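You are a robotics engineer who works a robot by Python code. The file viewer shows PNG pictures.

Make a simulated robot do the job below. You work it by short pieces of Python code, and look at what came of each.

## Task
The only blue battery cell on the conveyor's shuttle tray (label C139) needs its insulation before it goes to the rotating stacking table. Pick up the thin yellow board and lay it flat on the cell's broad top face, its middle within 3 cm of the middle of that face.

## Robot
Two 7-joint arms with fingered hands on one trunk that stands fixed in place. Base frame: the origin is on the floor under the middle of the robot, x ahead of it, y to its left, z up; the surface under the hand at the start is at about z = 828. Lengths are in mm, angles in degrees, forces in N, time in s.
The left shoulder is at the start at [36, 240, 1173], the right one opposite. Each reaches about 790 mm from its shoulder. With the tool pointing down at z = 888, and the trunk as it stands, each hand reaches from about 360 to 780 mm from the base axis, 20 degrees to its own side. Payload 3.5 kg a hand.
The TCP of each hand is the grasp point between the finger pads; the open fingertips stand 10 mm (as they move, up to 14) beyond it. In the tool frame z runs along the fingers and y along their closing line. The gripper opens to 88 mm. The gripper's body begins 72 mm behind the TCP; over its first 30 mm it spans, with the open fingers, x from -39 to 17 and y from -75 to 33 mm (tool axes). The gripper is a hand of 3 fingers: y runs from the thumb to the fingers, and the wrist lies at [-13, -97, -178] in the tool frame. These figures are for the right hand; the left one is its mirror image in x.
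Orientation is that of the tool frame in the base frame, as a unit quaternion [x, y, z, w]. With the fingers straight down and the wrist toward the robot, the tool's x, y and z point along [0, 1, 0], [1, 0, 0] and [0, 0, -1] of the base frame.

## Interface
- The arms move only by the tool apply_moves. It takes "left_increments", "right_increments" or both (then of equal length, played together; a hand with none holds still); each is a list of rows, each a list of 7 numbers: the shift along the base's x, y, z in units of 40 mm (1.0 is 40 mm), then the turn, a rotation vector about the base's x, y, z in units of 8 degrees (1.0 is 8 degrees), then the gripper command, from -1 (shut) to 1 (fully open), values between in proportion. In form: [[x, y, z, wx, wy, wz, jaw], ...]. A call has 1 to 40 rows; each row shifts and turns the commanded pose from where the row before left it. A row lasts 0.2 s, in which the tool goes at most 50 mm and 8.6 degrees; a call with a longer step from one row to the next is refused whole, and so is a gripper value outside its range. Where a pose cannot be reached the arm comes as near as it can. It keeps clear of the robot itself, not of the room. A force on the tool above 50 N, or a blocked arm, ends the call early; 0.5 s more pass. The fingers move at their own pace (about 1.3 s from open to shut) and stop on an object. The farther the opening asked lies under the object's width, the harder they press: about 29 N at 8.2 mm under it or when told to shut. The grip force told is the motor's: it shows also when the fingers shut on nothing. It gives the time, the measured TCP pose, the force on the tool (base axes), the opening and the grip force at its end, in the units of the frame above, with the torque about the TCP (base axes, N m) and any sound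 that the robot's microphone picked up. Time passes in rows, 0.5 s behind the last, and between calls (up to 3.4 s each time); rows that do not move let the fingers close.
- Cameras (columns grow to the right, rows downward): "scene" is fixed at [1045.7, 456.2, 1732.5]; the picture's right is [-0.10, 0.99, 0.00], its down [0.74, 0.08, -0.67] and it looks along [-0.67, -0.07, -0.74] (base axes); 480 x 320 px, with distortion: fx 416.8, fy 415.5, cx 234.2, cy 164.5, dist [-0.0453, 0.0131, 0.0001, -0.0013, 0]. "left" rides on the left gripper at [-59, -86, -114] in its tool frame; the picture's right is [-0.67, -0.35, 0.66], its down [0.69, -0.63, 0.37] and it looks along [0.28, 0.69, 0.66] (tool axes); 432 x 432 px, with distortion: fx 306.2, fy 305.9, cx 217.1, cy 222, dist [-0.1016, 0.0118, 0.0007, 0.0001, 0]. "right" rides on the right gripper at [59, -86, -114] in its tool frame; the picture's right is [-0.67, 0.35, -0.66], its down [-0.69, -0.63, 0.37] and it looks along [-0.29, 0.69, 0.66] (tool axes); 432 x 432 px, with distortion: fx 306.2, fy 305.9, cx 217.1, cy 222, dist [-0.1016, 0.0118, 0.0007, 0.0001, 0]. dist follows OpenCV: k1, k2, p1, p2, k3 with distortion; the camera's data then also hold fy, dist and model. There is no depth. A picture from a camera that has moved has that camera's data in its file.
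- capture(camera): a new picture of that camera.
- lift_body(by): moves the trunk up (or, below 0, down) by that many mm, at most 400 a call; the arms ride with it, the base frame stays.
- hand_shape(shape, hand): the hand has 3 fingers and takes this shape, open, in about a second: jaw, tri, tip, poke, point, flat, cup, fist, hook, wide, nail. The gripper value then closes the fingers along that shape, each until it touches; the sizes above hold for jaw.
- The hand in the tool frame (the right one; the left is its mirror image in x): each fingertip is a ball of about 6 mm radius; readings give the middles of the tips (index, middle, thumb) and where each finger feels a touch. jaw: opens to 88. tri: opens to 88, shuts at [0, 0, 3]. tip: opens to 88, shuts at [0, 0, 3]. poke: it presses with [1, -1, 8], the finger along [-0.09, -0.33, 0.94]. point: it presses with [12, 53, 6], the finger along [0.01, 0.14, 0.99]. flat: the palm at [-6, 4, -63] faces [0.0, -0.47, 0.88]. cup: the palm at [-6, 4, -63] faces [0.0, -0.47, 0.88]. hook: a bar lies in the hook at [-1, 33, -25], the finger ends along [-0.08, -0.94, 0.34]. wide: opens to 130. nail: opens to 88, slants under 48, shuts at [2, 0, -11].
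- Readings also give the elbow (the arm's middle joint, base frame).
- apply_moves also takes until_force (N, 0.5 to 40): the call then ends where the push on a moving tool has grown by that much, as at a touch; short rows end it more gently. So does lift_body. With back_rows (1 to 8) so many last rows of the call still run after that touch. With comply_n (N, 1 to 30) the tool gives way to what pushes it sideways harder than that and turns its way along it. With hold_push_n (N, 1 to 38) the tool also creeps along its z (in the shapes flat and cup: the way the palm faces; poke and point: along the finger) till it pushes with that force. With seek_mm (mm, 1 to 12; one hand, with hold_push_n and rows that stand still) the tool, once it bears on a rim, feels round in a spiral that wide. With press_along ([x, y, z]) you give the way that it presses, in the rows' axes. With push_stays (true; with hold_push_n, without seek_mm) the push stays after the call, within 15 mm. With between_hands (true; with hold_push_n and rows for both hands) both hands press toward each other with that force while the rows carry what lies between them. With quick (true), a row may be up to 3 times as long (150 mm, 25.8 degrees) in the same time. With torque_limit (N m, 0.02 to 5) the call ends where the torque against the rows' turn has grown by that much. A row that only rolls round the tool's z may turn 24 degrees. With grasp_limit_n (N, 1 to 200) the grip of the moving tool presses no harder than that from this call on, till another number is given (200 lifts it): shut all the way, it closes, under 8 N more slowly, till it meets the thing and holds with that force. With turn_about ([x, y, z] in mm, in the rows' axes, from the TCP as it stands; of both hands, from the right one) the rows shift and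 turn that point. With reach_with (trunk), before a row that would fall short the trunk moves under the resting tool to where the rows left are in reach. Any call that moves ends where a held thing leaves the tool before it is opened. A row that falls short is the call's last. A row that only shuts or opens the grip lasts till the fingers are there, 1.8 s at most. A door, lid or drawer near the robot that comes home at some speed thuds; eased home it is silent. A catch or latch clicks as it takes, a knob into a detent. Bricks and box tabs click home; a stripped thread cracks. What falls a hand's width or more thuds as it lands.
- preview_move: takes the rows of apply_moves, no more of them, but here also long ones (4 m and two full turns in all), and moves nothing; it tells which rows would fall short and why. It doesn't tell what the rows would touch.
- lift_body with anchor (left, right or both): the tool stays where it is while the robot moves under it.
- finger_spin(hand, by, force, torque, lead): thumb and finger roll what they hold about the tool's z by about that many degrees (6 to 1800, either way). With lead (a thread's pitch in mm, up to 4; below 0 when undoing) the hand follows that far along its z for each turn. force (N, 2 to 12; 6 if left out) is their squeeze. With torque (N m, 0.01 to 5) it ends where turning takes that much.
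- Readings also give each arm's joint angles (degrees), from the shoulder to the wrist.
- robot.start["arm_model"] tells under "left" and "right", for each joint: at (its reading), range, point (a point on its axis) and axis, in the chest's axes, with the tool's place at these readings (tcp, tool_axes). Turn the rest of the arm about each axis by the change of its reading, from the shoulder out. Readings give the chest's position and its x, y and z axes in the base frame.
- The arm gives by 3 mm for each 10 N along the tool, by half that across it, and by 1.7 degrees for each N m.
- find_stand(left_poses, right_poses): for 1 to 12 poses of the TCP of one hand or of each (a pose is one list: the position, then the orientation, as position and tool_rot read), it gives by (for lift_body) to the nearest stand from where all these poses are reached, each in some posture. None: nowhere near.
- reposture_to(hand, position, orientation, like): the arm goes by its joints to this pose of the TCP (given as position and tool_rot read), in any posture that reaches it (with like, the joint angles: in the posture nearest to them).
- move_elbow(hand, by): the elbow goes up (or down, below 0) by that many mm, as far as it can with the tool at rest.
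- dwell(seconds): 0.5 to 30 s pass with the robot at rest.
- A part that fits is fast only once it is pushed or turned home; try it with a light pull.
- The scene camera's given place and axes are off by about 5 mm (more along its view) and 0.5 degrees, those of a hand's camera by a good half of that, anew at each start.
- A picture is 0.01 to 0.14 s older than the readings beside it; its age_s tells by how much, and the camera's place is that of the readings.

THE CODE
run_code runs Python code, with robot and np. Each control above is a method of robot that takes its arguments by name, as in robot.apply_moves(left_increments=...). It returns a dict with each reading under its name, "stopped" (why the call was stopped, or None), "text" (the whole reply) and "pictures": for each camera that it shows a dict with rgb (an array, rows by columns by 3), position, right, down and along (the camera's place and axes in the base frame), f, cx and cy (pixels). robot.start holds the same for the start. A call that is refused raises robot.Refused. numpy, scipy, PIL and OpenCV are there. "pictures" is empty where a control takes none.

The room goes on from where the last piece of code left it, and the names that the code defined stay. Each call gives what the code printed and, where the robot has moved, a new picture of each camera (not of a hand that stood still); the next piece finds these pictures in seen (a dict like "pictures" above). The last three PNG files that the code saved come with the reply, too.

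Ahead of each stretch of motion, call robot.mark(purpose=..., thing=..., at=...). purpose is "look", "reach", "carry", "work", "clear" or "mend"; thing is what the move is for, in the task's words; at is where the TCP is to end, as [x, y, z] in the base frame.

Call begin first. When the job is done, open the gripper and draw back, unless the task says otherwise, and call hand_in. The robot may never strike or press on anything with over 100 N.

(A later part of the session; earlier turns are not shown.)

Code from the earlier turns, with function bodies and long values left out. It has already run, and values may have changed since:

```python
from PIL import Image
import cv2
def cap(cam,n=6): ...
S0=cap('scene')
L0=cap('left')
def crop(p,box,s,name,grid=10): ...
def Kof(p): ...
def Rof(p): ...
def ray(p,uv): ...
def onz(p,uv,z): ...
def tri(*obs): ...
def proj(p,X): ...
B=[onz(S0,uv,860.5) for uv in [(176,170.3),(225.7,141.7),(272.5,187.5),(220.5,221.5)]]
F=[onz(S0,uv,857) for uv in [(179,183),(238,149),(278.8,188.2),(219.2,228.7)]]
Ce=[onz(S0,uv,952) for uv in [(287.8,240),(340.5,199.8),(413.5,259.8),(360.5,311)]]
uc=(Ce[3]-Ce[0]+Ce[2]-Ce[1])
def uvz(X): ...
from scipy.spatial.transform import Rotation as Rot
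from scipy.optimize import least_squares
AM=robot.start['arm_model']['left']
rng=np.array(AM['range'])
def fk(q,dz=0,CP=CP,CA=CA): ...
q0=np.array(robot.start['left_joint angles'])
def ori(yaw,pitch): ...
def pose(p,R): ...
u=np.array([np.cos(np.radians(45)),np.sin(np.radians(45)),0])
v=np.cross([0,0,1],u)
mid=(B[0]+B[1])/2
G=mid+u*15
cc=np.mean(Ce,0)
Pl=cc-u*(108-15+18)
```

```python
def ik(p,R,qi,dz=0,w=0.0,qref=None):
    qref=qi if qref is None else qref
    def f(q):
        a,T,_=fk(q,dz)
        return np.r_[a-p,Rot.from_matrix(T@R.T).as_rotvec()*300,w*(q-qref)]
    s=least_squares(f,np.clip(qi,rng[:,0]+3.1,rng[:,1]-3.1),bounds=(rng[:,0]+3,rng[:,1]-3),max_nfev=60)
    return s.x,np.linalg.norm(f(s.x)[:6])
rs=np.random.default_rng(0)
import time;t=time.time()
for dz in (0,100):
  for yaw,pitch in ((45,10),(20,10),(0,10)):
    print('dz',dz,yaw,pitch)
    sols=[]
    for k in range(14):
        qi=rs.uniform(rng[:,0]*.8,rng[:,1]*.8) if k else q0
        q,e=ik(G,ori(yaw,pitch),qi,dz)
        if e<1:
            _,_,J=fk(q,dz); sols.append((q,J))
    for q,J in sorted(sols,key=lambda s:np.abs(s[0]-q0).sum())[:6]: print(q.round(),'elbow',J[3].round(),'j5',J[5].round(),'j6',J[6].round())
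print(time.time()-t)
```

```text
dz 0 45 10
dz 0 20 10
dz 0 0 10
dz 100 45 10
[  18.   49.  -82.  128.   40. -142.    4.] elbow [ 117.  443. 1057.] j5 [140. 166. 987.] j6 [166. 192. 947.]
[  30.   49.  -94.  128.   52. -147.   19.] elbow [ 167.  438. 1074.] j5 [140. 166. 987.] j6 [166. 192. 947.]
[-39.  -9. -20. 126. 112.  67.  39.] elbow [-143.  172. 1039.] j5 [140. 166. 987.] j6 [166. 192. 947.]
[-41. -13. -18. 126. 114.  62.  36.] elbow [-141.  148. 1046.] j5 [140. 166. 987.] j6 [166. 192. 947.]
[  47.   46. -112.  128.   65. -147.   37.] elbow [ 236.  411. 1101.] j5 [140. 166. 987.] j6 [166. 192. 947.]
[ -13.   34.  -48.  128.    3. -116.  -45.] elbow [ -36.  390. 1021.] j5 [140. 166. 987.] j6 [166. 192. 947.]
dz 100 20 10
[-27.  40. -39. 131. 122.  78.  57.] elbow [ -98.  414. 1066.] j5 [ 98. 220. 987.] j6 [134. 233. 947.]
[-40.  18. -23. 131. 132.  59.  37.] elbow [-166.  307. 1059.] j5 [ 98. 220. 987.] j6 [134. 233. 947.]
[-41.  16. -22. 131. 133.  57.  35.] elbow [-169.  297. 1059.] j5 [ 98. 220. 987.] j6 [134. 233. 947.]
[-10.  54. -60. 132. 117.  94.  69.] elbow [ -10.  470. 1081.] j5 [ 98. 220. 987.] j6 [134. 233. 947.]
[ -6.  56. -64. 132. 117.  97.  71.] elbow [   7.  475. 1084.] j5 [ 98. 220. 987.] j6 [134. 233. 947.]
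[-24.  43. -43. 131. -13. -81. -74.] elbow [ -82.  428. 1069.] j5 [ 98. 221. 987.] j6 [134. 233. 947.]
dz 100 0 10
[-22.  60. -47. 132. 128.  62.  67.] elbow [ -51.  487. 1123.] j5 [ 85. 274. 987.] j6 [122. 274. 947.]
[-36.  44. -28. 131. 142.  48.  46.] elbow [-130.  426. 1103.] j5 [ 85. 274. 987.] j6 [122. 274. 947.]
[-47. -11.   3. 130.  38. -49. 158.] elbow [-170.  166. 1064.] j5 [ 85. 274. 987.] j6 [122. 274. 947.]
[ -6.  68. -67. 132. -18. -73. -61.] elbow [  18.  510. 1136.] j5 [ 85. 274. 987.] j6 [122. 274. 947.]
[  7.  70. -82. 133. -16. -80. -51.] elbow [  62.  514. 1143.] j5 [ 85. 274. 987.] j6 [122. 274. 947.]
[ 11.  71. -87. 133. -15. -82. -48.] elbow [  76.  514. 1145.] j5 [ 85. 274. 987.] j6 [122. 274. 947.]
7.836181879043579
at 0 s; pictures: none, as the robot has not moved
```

```python
def W(uu,vv,z): return u*uu+v*vv+np.array([0,0,z])
YAW=25;PITCH=15
Rg=ori(YAW,PITCH)
G=W(374,25+30,862); PRE=W(325,62,900)
print(G,PRE)
Rs=Rot.from_quat(robot.start['left_tool_rot']).as_matrix(); ps=np.array(robot.start['left_position'])
rv=Rot.from_matrix(Rg@Rs.T).as_rotvec();ang=np.linalg.norm(rv);print(np.degrees(ang),rv/ang*100)
for dz in (150,):
  for r_ in (rv,rv*(ang-2*np.pi)/ang):
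    q=q0.copy();print('--',dz,np.degrees(np.linalg.norm(r_)))
    p0=ps+[0,0,dz]
    for s in np.linspace(0,1,21)[1:]:
        p=p0+(PRE-p0)*s; R=Rot.from_rotvec(r_*s).as_matrix()@Rs
        q,e=ik(p,R,q,dz,w=0.05)
        J=fk(q,dz)[2]
        if round(s*20)%2==0: print(round(s,2),q.round(),round(e,1),'el',J[3].round(),'wr',J[5].round())
    for p,R in ((G,Rg),(G+[0,0,130],ori(YAW,0)),(G+[120,145,130],ori(YAW,0)),(G+[240,290,130],ori(YAW,0)),(G+[240,290,92],ori(YAW,0))):
        q,e=ik(p,R,q,dz,w=0.05);J=fk(q,dz)[2];print(q.round(),round(e,1),'el',J[3].round(),'wr',J[5].round())
```

```text
[225.6 303.3 862. ] [186.  273.7 900. ]
160.2251265536038 [ 60.3  13.4 -78.6]
-- 150 160.2251265536038
0.1 [ -22.   85.   61.  128.  125. -107.   47.] 0.0 el [  15.  542. 1324.] wr [ 238.  430. 1467.]
0.2 [ -22.   81.   56.  137.  120. -106.   37.] 0.0 el [   9.  541. 1305.] wr [ 228.  401. 1427.]
0.3 [-63.  90.  75. 141. 104. -77.  18.] 12.5 el [ -16.  530. 1394.] wr [ 228.  379. 1388.]
0.4 [-63.  97.  65. 141.  95. -73.   8.] 42.4 el [  16.  532. 1402.] wr [ 243.  365. 1348.]
0.5 [-63. 108.  51. 141.  79. -66.   6.] 66.6 el [  70.  526. 1415.] wr [ 253.  340. 1292.]
0.6 [-63. 134.  32. 141.  51. -61.  27.] 79.1 el [ 183.  475. 1438.] wr [ 242.  299. 1219.]
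0.7 [-63. 144.  21. 141.  34. -57.  30.] 86.8 el [ 222.  443. 1441.] wr [ 221.  305. 1189.]
0.8 [-63. 144.  14. 141.  23. -52.  19.] 115.3 el [ 220.  446. 1440.] wr [ 206.  324. 1180.]
0.9 [-63. 144.   9. 141.  13. -49.   7.] 153.4 el [ 218.  448. 1439.] wr [ 192.  340. 1174.]
1.0 [-63. 144.   5. 141.   5. -47.  -6.] 194.6 el [ 216.  449. 1438.] wr [ 180.  352. 1171.]
[-63. 144.   5. 141.   7. -49.  -6.] 188.5 el [ 217.  449. 1438.] wr [ 181.  351. 1171.]
[-63. 144.   4. 141.   5. -69.   4.] 165.9 el [ 216.  450. 1438.] wr [ 178.  354. 1170.]
[-63. 144.   2. 133.   7. -72.   6.] 62.6 el [ 216.  450. 1438.] wr [ 200.  383. 1159.]
[-63. 144.   1. 103. -12. -39.  10.] 72.3 el [ 215.  451. 1438.] wr [ 299.  500. 1168.]
[-63. 144.   0. 104. -12. -37.  10.] 105.6 el [ 215.  451. 1438.] wr [ 295.  497. 1166.]
-- 150 199.7748734463962
0.1 [ -27.   79.   66.  129.  121. -102.   75.] 0.0 el [ -11.  538. 1302.] wr [ 216.  449. 1454.]
0.2 [-30.  68.  63. 139. 110. -97.  93.] 0.0 el [ -47.  524. 1260.] wr [ 187.  434. 1401.]
0.3 [-63.  71.  67. 141.  92. -60. 102.] 26.0 el [-104.  509. 1348.] wr [ 175.  440. 1351.]
0.4 [-63.  68.  52. 141.  75. -48. 119.] 54.8 el [-117.  503. 1334.] wr [ 161.  445. 1289.]
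0.5 [-63.  68.  31. 141.  37. -35. 155.] 71.8 el [-120.  501. 1324.] wr [ 133.  428. 1210.]
0.6 [-54.  47.   9. 141.  15. -38. 169.] 73.6 el [-174.  439. 1231.] wr [  91.  381. 1134.]
0.7 [-52.  16.  -0. 141.   8. -43. 164.] 54.6 el [-210.  292. 1154.] wr [  70.  306. 1092.]
0.8 [-56. -16.  -1. 141.  17. -44. 146.] 24.1 el [-186.  129. 1149.] wr [  63.  255. 1084.]
0.9 [-60. -20.  -7. 139.   9. -43. 167.] 0.0 el [-183.  104. 1163.] wr [  61.  226. 1074.]
1.0 [-62. -20.  -5. 129.  20. -31. 169.] 33.7 el [-189.  102. 1171.] wr [  31.  221. 1029.]
[-46. -20.   6. 120.  23. -35. 169.] 33.7 el [-149.  123. 1114.] wr [ 74. 253. 988.]
[-62. -20.  -6. 140.  19. -27. 169.] 23.3 el [-188.  102. 1171.] wr [  51.  231. 1080.]
[ -7. -20.  42. 129.  37. -67. 169.] 8.6 el [  -1.  156. 1034.] wr [ 187.  368. 1084.]
[ 19.   6.  56.  95.  37. -70. 169.] 0.0 el [ 133.  287. 1034.] wr [ 310.  507. 1089.]
[ 18.   5.  55.  89.  37. -61. 164.] 0.0 el [ 126.  287. 1032.] wr [ 310.  507. 1051.]
at 0 s; pictures: none, as the robot has not moved
```

```python
dz=150
def ik_sw(p,R,qi,dz,q1):
    def f(q):
        a,T,_=fk(q,dz); return np.r_[a-p,Rot.from_matrix(T@R.T).as_rotvec()*300,(q[0]-q1)]
    s=least_squares(f,qi,bounds=(rng[:,0],rng[:,1]),max_nfev=80); return s.x,np.linalg.norm(s.fun)
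PRE=W(325,62,885)
for name,qi in (('neg',np.array([-24,43,-43,125,-13,-81,-74.])),('pos',np.array([-27,40,-39,125,122,78,57.]))):
  for q1 in (-40,-25,-10,5,20):
    q,e=ik_sw(PRE,Rg,qi,dz,q1);J=fk(q,dz)[2];print(name,q.round(),round(e,1),'el',J[3].round(),'wr',J[5].round());
    if e<1: qi=q
qT,e=ik_sw(PRE,Rg,np.array([-24,43,-43,125,-13,-81,-74.]),dz,-10)
prev=None
for s in np.linspace(0,1,11):
    p,R,J=fk(q0+(qT-q0)*s,dz)
    print(round(s,1),p.round(),'z',(R[:,2]*100).round(),'y',(R[:,1]*100).round(),'wr',J[5].round(),'el',J[3].round(), '' if prev is None else round(np.degrees(Rot.from_matrix(R@prev.T).magnitude())));prev=R
```

```text
neg [-40.  28. -35. 129. -22. -69. -87.] 0.0 el [-165.  349. 1126.] wr [  58.  200. 1025.]
neg [-25.  44. -52. 130. -14. -88. -62.] 0.0 el [ -89.  427. 1122.] wr [  58.  200. 1025.]
neg [ -10.   52.  -69.  130.   -5. -102.  -43.] 0.0 el [ -17.  460. 1122.] wr [  58.  200. 1025.]
neg [   5.   55.  -85.  130.    5. -113.  -26.] 0.0 el [  49.  470. 1124.] wr [  58.  200. 1025.]
neg [  20.   54. -102.  130.   16. -123.   -9.] 0.0 el [ 113.  463. 1127.] wr [  58.  200. 1025.]
pos [-40.  28. -35. 129. 120.  69.  55.] 0.0 el [-166.  349. 1126.] wr [  58.  200. 1025.]
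pos [-25.  44. -52. 130. 114.  88.  67.] 0.0 el [ -89.  427. 1122.] wr [  58.  200. 1025.]
pos [-10.  52. -69. 130. 112. 102.  74.] 0.0 el [ -17.  460. 1122.] wr [  58.  200. 1025.]
pos [  5.  55. -85. 130. 111. 113.  80.] 0.0 el [  49.  470. 1124.] wr [  58.  200. 1025.]
pos [  20.   54. -102.  130.  111.  123.   86.] 0.0 el [ 113.  463. 1127.] wr [  58.  200. 1025.]
0.0 [ 340.  443. 1330.] z [   0.    0. -100.] y [100.  -0.   0.] wr [ 243.  456. 1508.] el [  22.  541. 1346.] 
0.1 [ 343.  489. 1254.] z [-12.  20. -97.] y [ 99.  -2. -13.] wr [ 269.  468. 1442.] el [  19.  542. 1322.] 14
0.2 [ 333.  522. 1180.] z [-24.  39. -89.] y [ 96.  -7. -28.] wr [ 284.  471. 1370.] el [  15.  541. 1297.] 15
0.3 [ 314.  541. 1112.] z [-30.  57. -76.] y [ 88. -14. -46.] wr [ 288.  463. 1298.] el [  12.  537. 1272.] 16
0.4 [ 293.  545. 1052.] z [-30.  73. -61.] y [ 75. -22. -63.] wr [ 281.  445. 1227.] el [   8.  532. 1247.] 17
0.5 [273. 535. 999.] z [-20.  86. -47.] y [ 57. -29. -77.] wr [ 263.  415. 1163.] el [   4.  524. 1223.] 18
0.6 [255. 509. 956.] z [ -2.  93. -36.] y [ 36. -33. -87.] wr [ 235.  377. 1109.] el [  -1.  514. 1199.] 19
0.7 [240. 469. 921.] z [ 22.  93. -30.] y [ 14. -33. -93.] wr [ 200.  334. 1066.] el [  -5.  502. 1177.] 19
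0.8 [225. 414. 895.] z [ 47.  84. -27.] y [ -4. -29. -96.] wr [ 157.  287. 1038.] el [  -9.  489. 1157.] 19
0.9 [208. 348. 883.] z [ 70.  66. -27.] y [-18. -21. -96.] wr [ 109.  241. 1024.] el [ -13.  475. 1138.] 19
1.0 [186. 274. 885.] z [ 88.  41. -26.] y [-23. -11. -97.] wr [  58.  200. 1025.] el [ -17.  460. 1122.] 19
at 0 s; pictures: none, as the robot has not moved
```

```python
from scipy.ndimage import map_coordinates
def yel(p):
    a=p['rgb'].astype(float); return (a[...,0]+a[...,1])/2-a[...,2]
def edgepts(p,a,b,inside,n=25,img=None,half=3.5,t0=.08,t1=.92):
    Y=yel(p) if img is None else img
    a,b=np.array(a,float),np.array(b,float);d=(b-a)/np.linalg.norm(b-a);nr=np.array([-d[1],d[0]])
    if nr@(np.array(inside)-a)>0: nr=-nr
    out=[];ts=np.linspace(-half,half,71)
    for t in np.linspace(t0,t1,n):
        c=a+(b-a)*t;P_=c+ts[:,None]*nr
        if P_.min()<0 or P_[:,0].max()>Y.shape[1]-1 or P_[:,1].max()>Y.shape[0]-1: continue
        y=map_coordinates(Y,[P_[:,1],P_[:,0]],order=1);h=(y[:8].mean()+y[-8:].mean())/2
        if y[:8].mean()-y[-8:].mean()<25: continue
        i=np.where((y[:-1]>=h)&(y[1:]<h))[0]
        if len(i): i=i[0];out.append(c+nr*(ts[i]+(y[i]-h)/(y[i]-y[i+1])*(ts[1]-ts[0])))
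    return np.array(out)
sc=[(176,170.3),(225.7,141.7),(272.5,187.5),(220.5,221.5)]
obs=[(S0,i,edgepts(S0,sc[i],sc[(i+1)%4],(224,180))) for i in range(4)]
obs+=[(L0,1,edgepts(L0,(431,374.5),(370.5,361.5),(410,300))),(L0,2,edgepts(L0,(370.5,361.5),(382.3,234.5),(410,300))),(L0,3,edgepts(L0,(382.3,234.5),(431,232),(410,300)))]
def corners(x):
    R=Rot.from_euler('ZYX',x[3:6],degrees=True).as_matrix();l,w=x[6]/2,x[7]/2
    return x[:3]+np.array([[-l,-w,0],[-l,w,0],[l,w,0],[l,-w,0]])@R.T
def prep(obs): return [(p,i,np.array([ray(p,q)[1] for q in pts])) for p,i,pts in obs if len(pts)]
def resid(x,ob):
    C=corners(x);r=[]
    for p,i,D in ob:
        n=np.cross(C[i]-p['position'],C[(i+1)%4]-p['position']);n/=np.linalg.norm(n);r.append(D@n*p['f'])
    return np.concatenate(r)
x0=np.array([312,349,861,45,0,0,210,174.])
ob=prep(obs)
for nm,o,ex in (('both',ob,lambda x:[]),('both, no roll',ob,lambda x:[x[5]*50]),('scene',ob[:4],lambda x:[(corners(x)[2:,2].mean()-860)*10,x[5]*50]),('level',ob,lambda x:[x[5]*50,x[4]*50])):
    s=least_squares(lambda x:np.r_[resid(x,o),ex(x)],x0,loss='soft_l1',f_scale=.5);print(nm,s.x,'rms',np.sqrt(np.mean(resid(s.x,o)**2)).round(2));print(uvz(corners(s.x)))
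g=S0['rgb'].astype(float);g=(np.clip(g/255,0,1)**1.6*255).astype(np.uint8)
crop(dict(rgb=g),(165,160,245,240),14,'a.png')
```

```text
both [322.2 350.5 870.4  45.1   5.9   2.3 201.8 170.9] rms 0.31
[[375.1 -65.5 877.3]
 [375.5 105.2 884.1]
 [576.3 105.6 863.5]
 [575.9 -65.2 856.7]]
both, no roll [321.4 350.6 869.2  45.    5.5   0.  203.2 170.4] rms 0.52
[[373.9 -64.5 879. ]
 [374.  105.9 879. ]
 [576.3 105.8 859.5]
 [576.2 -64.6 859.5]]
scene [321.  350.8 869.4  45.    5.3   0.  203.1 175.6] rms 0.19
[[373.9 -66.7 878.9]
 [373.9 108.9 878.9]
 [576.2 108.9 860. ]
 [576.1 -66.8 860. ]]
level [315.6 346.2 861.7  44.3   0.    0.  216.1 170.4] rms 0.89
[[358.9 -62.1 861.7]
 [361.1 108.2 861.7]
 [577.1 105.4 861.7]
 [574.9 -64.9 861.7]]
at 0 s; pictures: a.png
```

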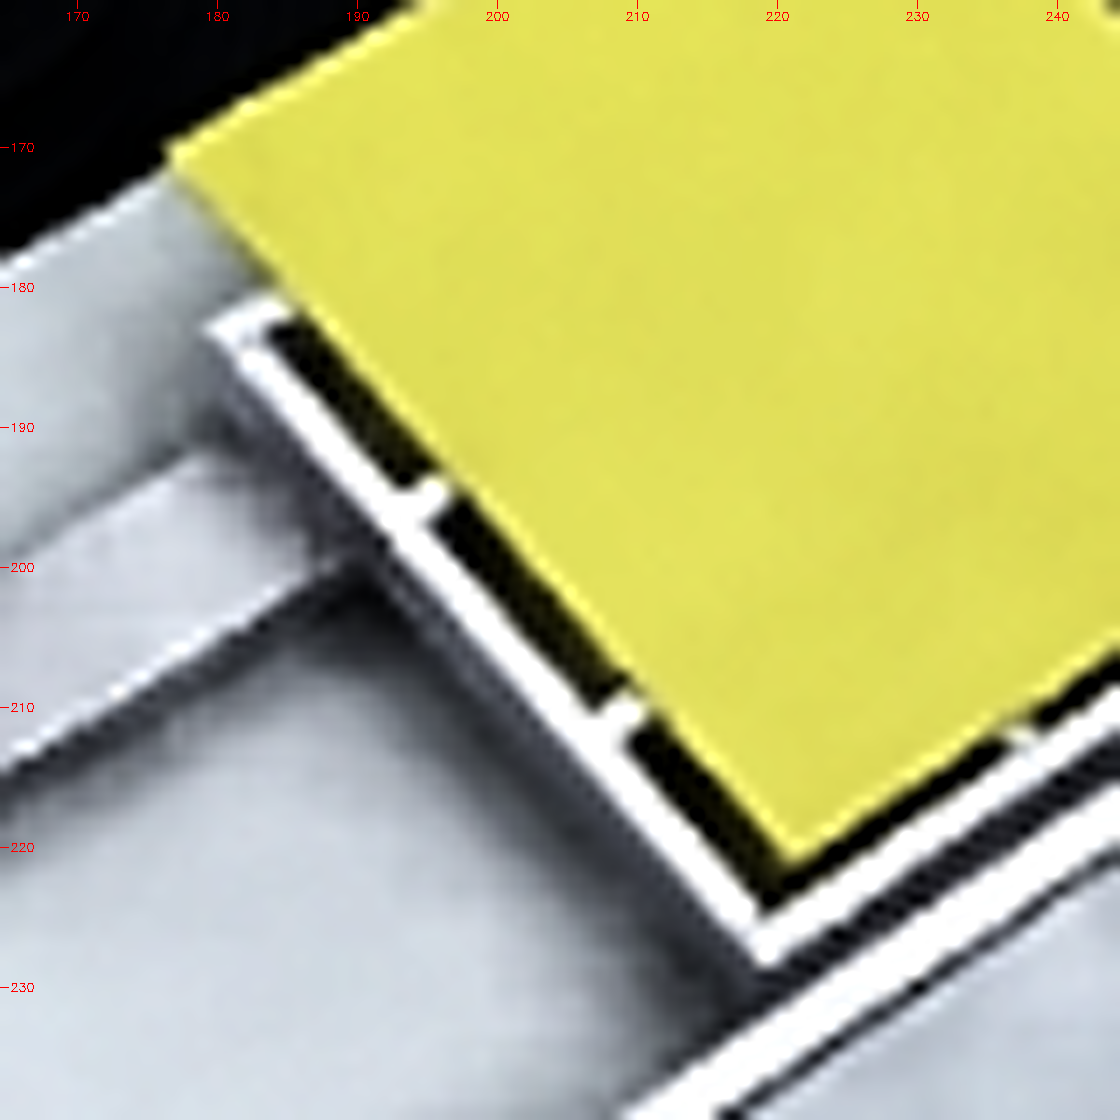

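```python
robot.mark(purpose='reach',thing='thin yellow board',at=[341.6,445.0,1347.0])
r=robot.lift_body(by=170);print(r['text'])
```

```text
time: 2.7
left_position: [342.9, 445.0, 1344.9]
left_tool_rot: [0.707, 0.707, 0.001, 0.001]
left_ft_force: [-0.1, 0.6, -0.8]
left_torque: [-0.02, -0.01, 0.02]
left_width: 87.9
left_grip_force: 0.1
left_shape: jaw
left_fingertips: [[-6.0, 49.2, 1.9], [9.7, 50.5, 3.1], [0.4, -50.4, 1.3]]
left_joint angles: [-20.6, 94.1, 52.2, 114.1, 124.5, -99.3, 53.4]
left_elbow: [1.9, 540.0, 1388.8]
right_position: [466.9, 39.6, 1343.5]
right_tool_rot: [0.707, 0.707, 0.001, 0.002]
right_ft_force: [-0.4, -0.5, -0.8]
right_torque: [-0.03, 0.03, 0.01]
right_width: 87.6
right_grip_force: 0.0
right_shape: jaw
right_fingertips: [[5.2, 49.4, 1.4], [-9.0, 50.0, 3.2], [0.6, -49.9, 1.6]]
right_joint angles: [128.7, 34.8, -97.9, 92.0, -109.9, 81.8, -119.4]
right_elbow: [261.1, -237.1, 1567.9]
trunk travel left (down, up): [-420.0, 35.0]
chest position: [-26.8, 4.0, 1344.4]
chest axes: [[1.0, 0.0, -0.0056], [0.0, 1.0, -0.0019], [0.0056, 0.0019, 1.0]]
at 3 s; pictures: scene, right, left
```

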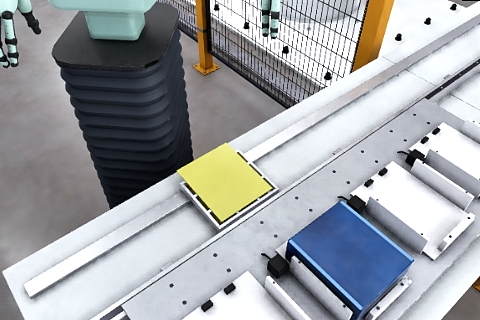

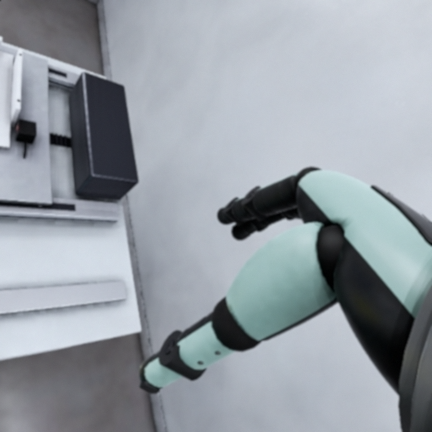

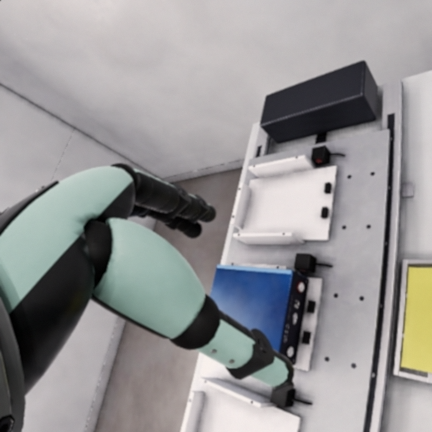

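```python
st=r
L1=cap('left');S1=cap('scene')
CP1=np.array(st['chest position']);CA1=np.array(st['chest axes']).T
_fk=fk
def fk(q,dz=0): return _fk(q,dz,CP1,CA1)
def cur(st): return np.array(st['left_position']),Rot.from_quat(st['left_tool_rot']).as_matrix()
def tilt(deg): return Rot.from_rotvec(v*np.radians(deg)).as_matrix()   # + : far end down
Rg=tilt(5.5)@ori(20,2)
PRE=W(338,86,890)
p0,R0_=cur(st);qa=np.array(st['left_joint angles'])
qT,e=ik_sw(PRE,Rg,np.array([-24,43,-43,125,-13,-81,-74.]),0,-15);print(qT,e,PRE,fk(qT)[2][5])
def rows_from(poses,p,R,jaw):
    rows=[]
    for k,(pp,RR) in enumerate(poses):
        j=jaw[k] if hasattr(jaw,'__len__') else jaw
        rows.append([*map(float,(pp-p)/40),*map(float,np.degrees(Rot.from_matrix(RR@R.T).as_rotvec())/8),float(j)]);p,R=pp,RR
    return rows
def bez(Ps,s):
    Ps=[np.array(x,float) for x in Ps]
    while len(Ps)>1: Ps=[a+(b-a)*s for a,b in zip(Ps[:-1],Ps[1:])]
    return Ps[0]
def ease(N,a=3):
    w=np.minimum(np.minimum(np.arange(1,N+1),np.arange(N,0,-1))/(a+.5),1);return np.cumsum(w)/w.sum()
rv=Rot.from_matrix(Rg@R0_.T).as_rotvec();print(np.degrees(np.linalg.norm(rv)))
N=26;ss=ease(N,2)
ctrl=[p0,[430,560,1150],[190,400,1030],PRE]
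poses=[(bez(ctrl,s),Rot.from_rotvec(rv*s).as_matrix()@R0_) for s in ss]
q=qa.copy()
for k,(p,R) in enumerate(poses):
    q,e=ik(p,R,q,0,w=0.05);J=fk(q)[2]
    if k%2: print(k,uvz(p).round(),q.round(),round(e,1),'el',J[3].round(),'wr',J[5].round())
rows=rows_from(poses,p0,R0_,np.interp(ss,[0,.4,.9,1],[1,1,-.25,-.25]))
A=np.array(rows);print(np.linalg.norm(A[:,:3],axis=1).max()*40,np.linalg.norm(A[:,3:6],axis=1).max()*8)
print(robot.preview_move(left_increments=rows)['text'])
```

```text
[-15.   54.6 -68.8 121.3 -20.3 -86.6 -42.9] 4.912168773663222e-13 [178.2 299.8 890. ] [  26.2  235.9 1008.2]
163.47112171019103
1 [ 575.   75. 1317.] [-19.  94.  45. 113. 119. -94.  42.] 0.0 el [   7.  542. 1383.] wr [ 260.  466. 1497.]
3 [ 593.   82. 1272.] [-18.  92.  36. 114. 111. -88.  27.] 0.0 el [   7.  544. 1369.] wr [ 272.  471. 1454.]
5 [ 597.   88. 1230.] [-18.  88.  30. 117. 103. -85.  15.] 0.0 el [   3.  545. 1348.] wr [ 272.  465. 1412.]
7 [ 589.   95. 1189.] [-19.  84.  26. 123.  94. -84.   5.] 0.0 el [  -7.  544. 1324.] wr [ 261.  451. 1370.]
9 [ 571.  102. 1151.] [-23.  79.  23. 129.  84. -83.  -4.] 0.0 el [ -23.  540. 1301.] wr [ 242.  431. 1328.]
11 [ 546.  108. 1115.] [-26.  75.  17. 135.  71. -81. -12.] 0.0 el [ -42.  533. 1280.] wr [ 215.  406. 1285.]
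13 [ 515.  112. 1079.] [-30.  71.   9. 141.  56. -80. -19.] 0.0 el [ -63.  525. 1262.] wr [ 184.  379. 1243.]
15 [ 481.  114. 1045.] [-32.  62.  -1. 141.  40. -78. -33.] 14.3 el [ -89.  502. 1222.] wr [ 158.  358. 1193.]
17 [ 445.  114. 1011.] [-38.  32.  -1. 141.  25. -76. -70.] 12.8 el [-160.  389. 1138.] wr [ 120.  325. 1147.]
19 [410. 111. 978.] [-46.  23.  -7. 140.   9. -65. -89.] 0.0 el [-199.  336. 1141.] wr [  84.  293. 1116.]
21 [378. 105. 944.] [-49.  24. -16. 133.  -9. -54. -93.] 0.0 el [-213.  331. 1153.] wr [  56.  268. 1074.]
23 [351.  94. 911.] [-49.  24. -22. 125. -25. -47. -96.] 0.0 el [-215.  326. 1152.] wr [  35.  247. 1033.]
25 [338.  86. 890.] [-48.  23. -25. 120. -34. -44. -97.] 0.0 el [-210.  323. 1146.] wr [  26.  236. 1008.]
25.28807421004548 6.699636135663589
left hand would fall short: row 16, 17, 18 (row 16: joint 4 at its end (1 is at the shoulder); short by 11.0 mm and 3.0 degrees; another posture of the arm reaches the last pose; with reach_with the robot looks for a place from which the rows are in reach)
left fingertips at the last pose, as now bent (base frame): [[171.0, 300.0, 845.0], [176.0, 288.0, 845.0], [181.0, 303.0, 944.0]]
at 3 s; pictures: scene
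```

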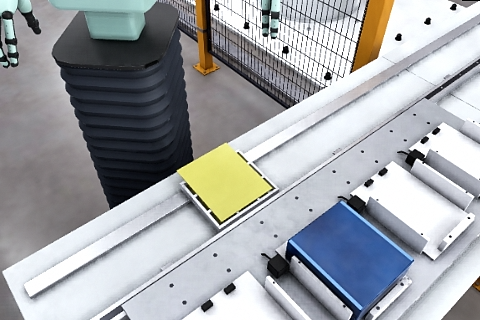

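```python
ctrl=[p0,[430,590,1110],[190,470,990],PRE]
N=24;ss=ease(N,2)
poses=[(bez(ctrl,s),Rot.from_rotvec(rv*s).as_matrix()@R0_) for s in ss]
q=qa.copy()
for k,(p,R) in enumerate(poses):
    q,e=ik(p,R,q,0,w=0.05);J=fk(q)[2]
    if k%2 or k>16: print(k,uvz(p).round(),q.round(),round(e,1),'el',J[3].round(),'wr',J[5].round())
rows=rows_from(poses,p0,R0_,np.interp(ss,[0,.3,.75,1],[1,1,-.25,-.25]))
A=np.array(rows);print(np.linalg.norm(A[:,:3],axis=1).max()*40,np.linalg.norm(A[:,3:6],axis=1).max()*8)
print(robot.preview_move(left_increments=rows)['text'])
```

```text
1 [ 580.   79. 1308.] [-19.  93.  44. 113. 118. -93.  40.] 0.0 el [   5.  543. 1377.] wr [ 261.  471. 1488.]
3 [ 603.   92. 1251.] [-17.  89.  34. 113. 108. -87.  22.] 0.0 el [   4.  545. 1352.] wr [ 273.  483. 1433.]
5 [ 611.  105. 1199.] [-17.  83.  28. 116.  99. -84.   7.] 0.0 el [  -4.  543. 1319.] wr [ 270.  484. 1381.]
7 [ 604.  117. 1151.] [-20.  77.  24. 120.  88. -82.  -6.] 0.0 el [ -21.  538. 1287.] wr [ 256.  474. 1330.]
9 [ 585.  128. 1107.] [-25.  71.  20. 126.  76. -79. -18.] 0.0 el [ -46.  528. 1261.] wr [ 232.  455. 1281.]
11 [ 557.  136. 1067.] [-30.  65.  15. 131.  62. -75. -29.] 0.0 el [ -74.  515. 1242.] wr [ 200.  430. 1234.]
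13 [ 523.  141. 1030.] [-35.  61.   7. 135.  45. -70. -39.] 0.0 el [-103.  499. 1228.] wr [ 164.  401. 1189.]
15 [483. 141. 996.] [-39.  57.  -4. 136.  26. -66. -47.] 0.0 el [-128.  481. 1215.] wr [ 127.  367. 1146.]
17 [441. 135. 964.] [-41.  52. -15. 135.   6. -63. -54.] 0.0 el [-146.  462. 1202.] wr [  91.  332. 1104.]
18 [420. 130. 949.] [-41.  50. -21. 133.  -3. -62. -57.] 0.0 el [-152.  453. 1194.] wr [  74.  314. 1085.]
19 [399. 123. 934.] [-41.  49. -27. 131. -12. -62. -59.] 0.0 el [-155.  444. 1185.] wr [  59.  295. 1065.]
20 [379. 114. 920.] [-39.  47. -33. 128. -19. -63. -62.] 0.0 el [-156.  435. 1176.] wr [  46.  277. 1047.]
21 [360. 102. 906.] [-38.  44. -38. 125. -25. -63. -65.] 0.0 el [-154.  426. 1165.] wr [  36.  258. 1029.]
22 [345.  92. 895.] [-36.  43. -42. 122. -30. -64. -67.] 0.0 el [-151.  419. 1155.] wr [  29.  243. 1015.]
23 [338.  86. 890.] [-35.  42. -43. 120. -31. -65. -68.] 0.0 el [-148.  415. 1150.] wr [  26.  236. 1008.]
32.92575596985121 7.2978179334907
every row is in reach
left fingertips at the last pose, as now bent (base frame): [[171.0, 300.0, 845.0], [177.0, 287.0, 844.0], [182.0, 303.0, 943.0]]
at 3 s; pictures: scene
```

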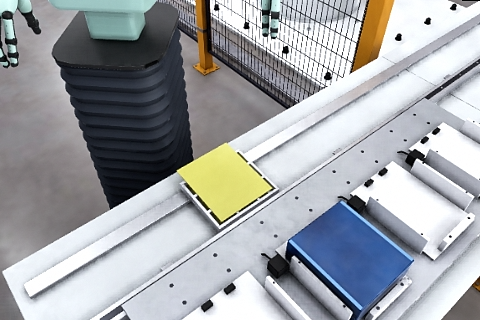

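```python
PRE=W(334,88,888)
ctrl=[p0,[440,620,1100],[140,450,1010],PRE]
poses=[(bez(ctrl,s),Rot.from_rotvec(rv*s).as_matrix()@R0_) for s in ss]
BC=corners(np.array([321.4,350.6,869.2,45,5.5,0,203.2,172]))
bp=np.array([BC[0]+(BC[1]-BC[0])*a+(BC[3]-BC[0])*b for a in np.linspace(0,1,40) for b in np.linspace(0,1,40)])
hp=np.array([[0,22,3],[0,36,-30],[0,27,-70],[0,-22,3]])
print([round(min(np.linalg.norm(bp-(p+R@h),axis=1).min() for h in hp)-8) for p,R in poses])
rows=rows_from(poses,p0,R0_,np.interp(ss,[0,.3,.7,1],[1,1,-.25,-.25]))
t=robot.preview_move(left_increments=rows)['text'];print(t)
if t.startswith('every row'):
    robot.mark(purpose='reach',thing='thin yellow board',at=list(map(float,PRE)))
    st=robot.apply_moves(left_increments=rows);print(st['text'])
```

```text
[457, 434, 407, 379, 353, 327, 301, 277, 253, 230, 209, 188, 168, 148, 128, 106, 86, 66, 49, 35, 19, 19, 28, 34]
every row is in reach
left fingertips at the last pose, as now bent (base frame): [[167.0, 299.0, 843.0], [172.0, 286.0, 842.0], [177.0, 302.0, 941.0]]
time: 8.6
left_position: [171.1, 299.1, 892.0]
left_tool_rot: [0.621, -0.419, 0.395, -0.532]
left_ft_force: [0.0, 0.3, 0.2]
left_torque: [0.0, 0.0, 0.01]
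left_width: 32.3
left_grip_force: 0.1
left_shape: jaw
left_fingertips: [[-4.4, 23.5, 3.5], [9.4, 22.0, 2.7], [-0.1, -22.7, 2.2]]
left_joint angles: [-43.0, 34.4, -34.9, 120.3, -35.6, -54.5, -79.1]
left_elbow: [-185.9, 378.8, 1157.4]
right_position: [464.8, 39.4, 1346.7]
right_tool_rot: [0.707, 0.707, 0.002, 0.002]
right_ft_force: [0.1, -0.1, -0.2]
right_torque: [-0.04, -0.01, 0.03]
right_width: 87.6
right_grip_force: 0.1
right_shape: jaw
right_fingertips: [[5.2, 49.4, 1.4], [-9.0, 50.0, 3.2], [0.6, -49.9, 1.6]]
right_joint angles: [128.7, 34.7, -97.9, 91.9, -109.9, 81.8, -119.4]
right_elbow: [263.0, -237.9, 1569.7]
left joints allow a turn about the tool's z of: [70.0, -40.0]
trunk travel left (down, up): [-420.0, 35.0]
chest position: [-27.8, 2.3, 1347.3]
chest axes: [[1.0, 0.0, -0.0041], [0.0, 1.0, -0.0009], [0.0041, 0.0009, 1.0]]
at 9 s; pictures: scene, left
```

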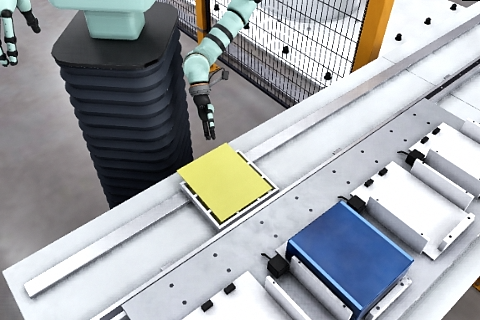

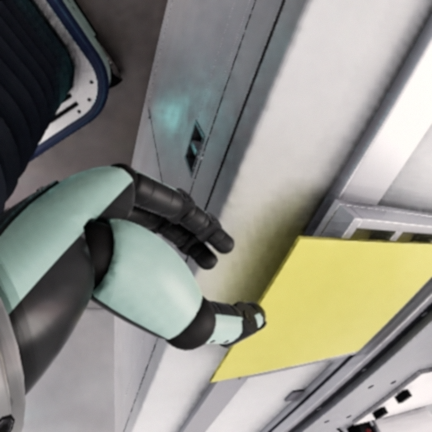

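```python
L2=cap('left');S2=cap('scene')
def mark_img(p,pts,box,s,name,col=(255,0,0)):
    crop(p,box,s,name); im=np.array(Image.open(name)).copy()
    for x,y in proj(p,pts): cv2.circle(im,(int((x-box[0]+.5)*s),int((y-box[1]+.5)*s)),4,col,1)
    Image.fromarray(im).save(name)
p,R=cur(st);tips=p+np.array(st['left_fingertips'])@R.T
print(proj(L2,BC),uvz(tips))
mark_img(L2,np.r_[BC,tips],(160,180,432,400),5,'a.png')
mark_img(S2,np.r_[BC,tips],(165,60,290,230),7,'b.png')
```

```text
[[206.6 390. ]
 [300.5 244.4]
 [465.3 249. ]
 [360.3 354.9]] [[334.4  93.3 868.1]
 [328.   81.1 870.3]
 [337.4  89.4 914.2]]
at 9 s; pictures: a.png, b.png
```

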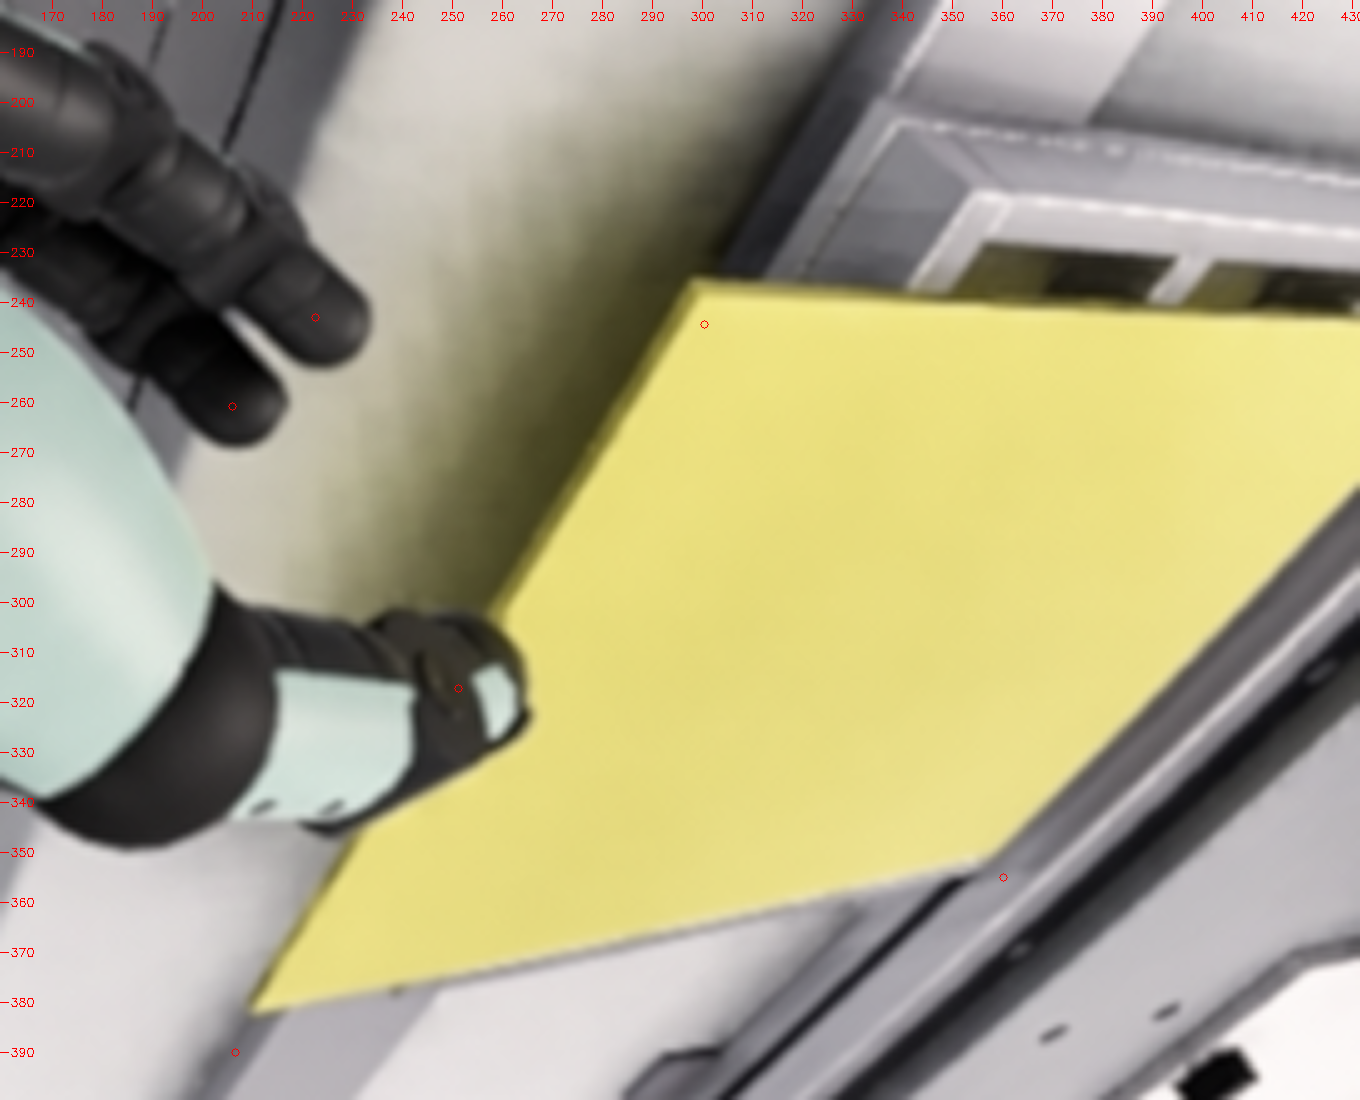

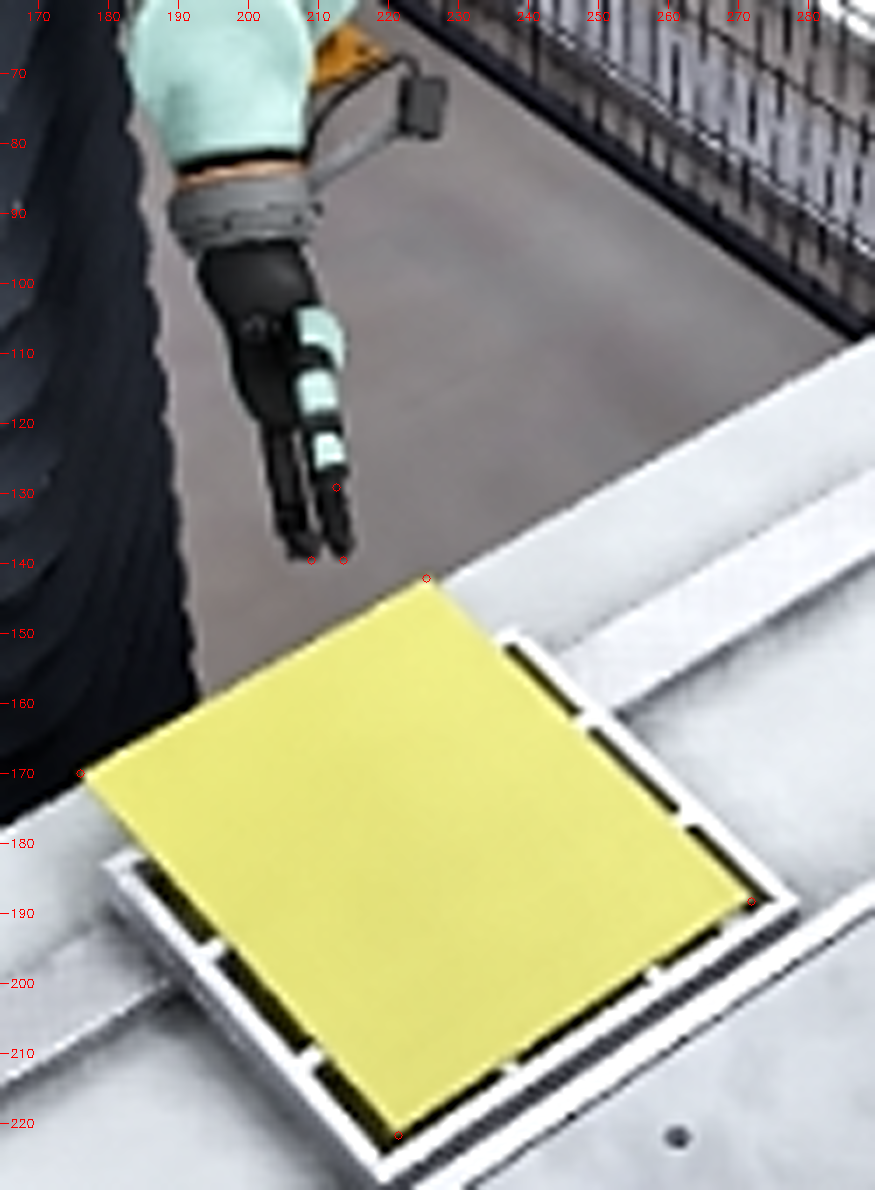

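```python
def adj(p,e):
    q=dict(p);R=Rof(p);R2=R@Rot.from_rotvec(np.radians(e[3:6])).as_matrix()
    q['position']=np.array(p['position'])+R@e[:3];q['right'],q['down'],q['along']=R2.T;return q
def nrm(p,pts):
    n=cv2.undistortPointsIter(np.array(pts,float)[:,None],Kof(p),np.array(p['dist']),None,None,(3,100,1e-9))[:,0]
    d=np.c_[n,np.ones(len(n))];return d/np.linalg.norm(d,axis=1)[:,None]
def line_res(p,D,a,b):
    n=np.cross(a-p['position'],b-p['position']);n/=np.linalg.norm(n);return (D@Rof(p).T)@n*p['f']
E=[]  # (cam, picture, edge, rays)
for p,i,pts in obs: E.append(('s' if p is S0 else 'l',p,i,nrm(p,pts[::3])))
for i,pts in ((0,[(299.5,238),(280,268.7),(261,299.5),(210.3,382)]),(1,[(299.5,238),(360,240.5),(431,243.6)]),(2,[(431,277),(357.5,350.5)]),(3,[(357.5,350.5),(280,367.3),(210,382.3)])):
    E.append(('l',L2,i,nrm(L2,np.repeat(pts,2,0))))
crop(L1,(200,245,432,400),6,'a.png')
tipS=[(213.2,137.3),(207.5,137.5)];tipL=[(223.5,243),(207,260.3)]
def allres(x):
    C=corners(x[:8]);es,el=x[8:14],x[14:20];r=[]
    for c,p,i,D in E: r.append(line_res(adj(p,es if c=='s' else el),D,C[i],C[(i+1)%4])/(1.5 if c=='s' else 1.))
    r.append((proj(adj(S2,es),tips[:2])-tipS).ravel()/.6);r.append((proj(adj(L2,el),tips[:2])-tipL).ravel()/1.)
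    r+= [es/[4,4,6,.4,.4,.4],el/[2,2,2,.25,.25,.25],[x[5]/.7]]
    return np.concatenate(r)
s=least_squares(allres,np.r_[321.4,350.6,869.2,45,5.5,0,203.2,172,np.zeros(12)]);print(s.x,np.sqrt(np.mean(s.fun**2)))
XB=s.x[:8];es,el=s.x[8:14],s.x[14:20];print(uvz(corners(XB)))
print('cell near -y',uvz(tri((adj(S0,es),(287.8,240)),(adj(L0,el),(238,240)))[0]))
print('cell far +y',uvz(tri((adj(S0,es),(413.5,259.8)),(adj(L0,el),(135.5,327.5)))[0]))
print('rack',uvz(tri((adj(S0,es),(238,149)),(adj(L2,el),(354,217)))[0]))
```

```text
[323.6 351.9 862.8  45.2   5.4   0.1 202.  172.7   0.2   1.2   3.5  -0.3
   0.1   0.1  -0.3  -0.1  -1.3  -0.   -0.1   0.1] 0.311528861896134
[[377.4 -66.7 872.3]
 [376.8 106.  872.5]
 [578.  106.7 853.4]
 [578.6 -66.  853.2]]
cell near -y [759.8 -23.9 949.6]
cell far +y [964.2 149.2 947.8]
rack [416.  121.7 864.3]
at 9 s; pictures: a.png
```

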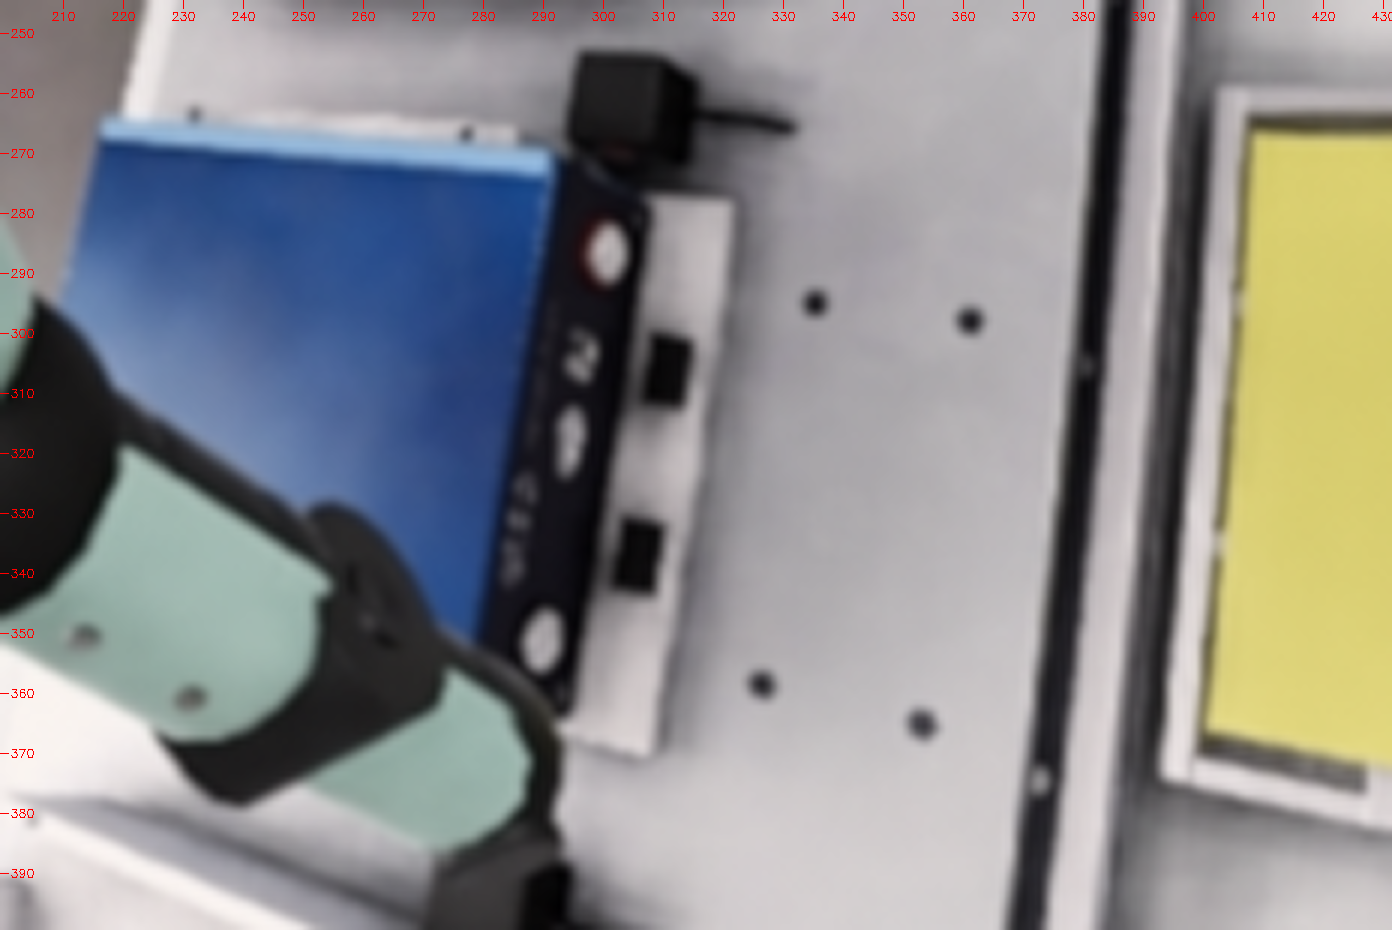

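```python
p,R=cur(st)
def intool(P_,uv,x0,p,R):
    o,d=ray(P_,uv);o=(o-p)@R;d=d@R;return o+d*(x0-o[0])/d[0]
for uv in [(223,243),(207,226),(183,203),(160,193),(125,183)]: print('axis',intool(L2,uv,-4,p,R))
for uv in [(231,238),(213,215),(187,193),(160,180),(125,165)]: print('back',intool(L2,uv,-4,p,R))
crop(L2,(100,150,290,370),6,'a.png')
print(uvz([onz(adj(L2,el),uv,828) for uv in [(231,190),(218,217),(193,275),(172,345),(285,10)]]))
```

```text
axis [-4.  24.5  4.8]
axis [-4.  34.7 -3.5]
axis [ -4.   47.  -17.5]
axis [ -4.   43.5 -35.2]
axis [ -4.   34.  -58.2]
back [-4.  35.7 18.7]
back [-4.  54.2 11.5]
back [-4.  64.6 -7.5]
back [ -4.   60.1 -30.6]
back [ -4.   53.2 -55.2]
[[346.5 105.2 828. ]
 [345.2  82.9 828. ]
 [344.   25.  828. ]
 [351.4 -75.6 828. ]
 [336.4 208.5 828. ]]
at 9 s; pictures: a.png
```

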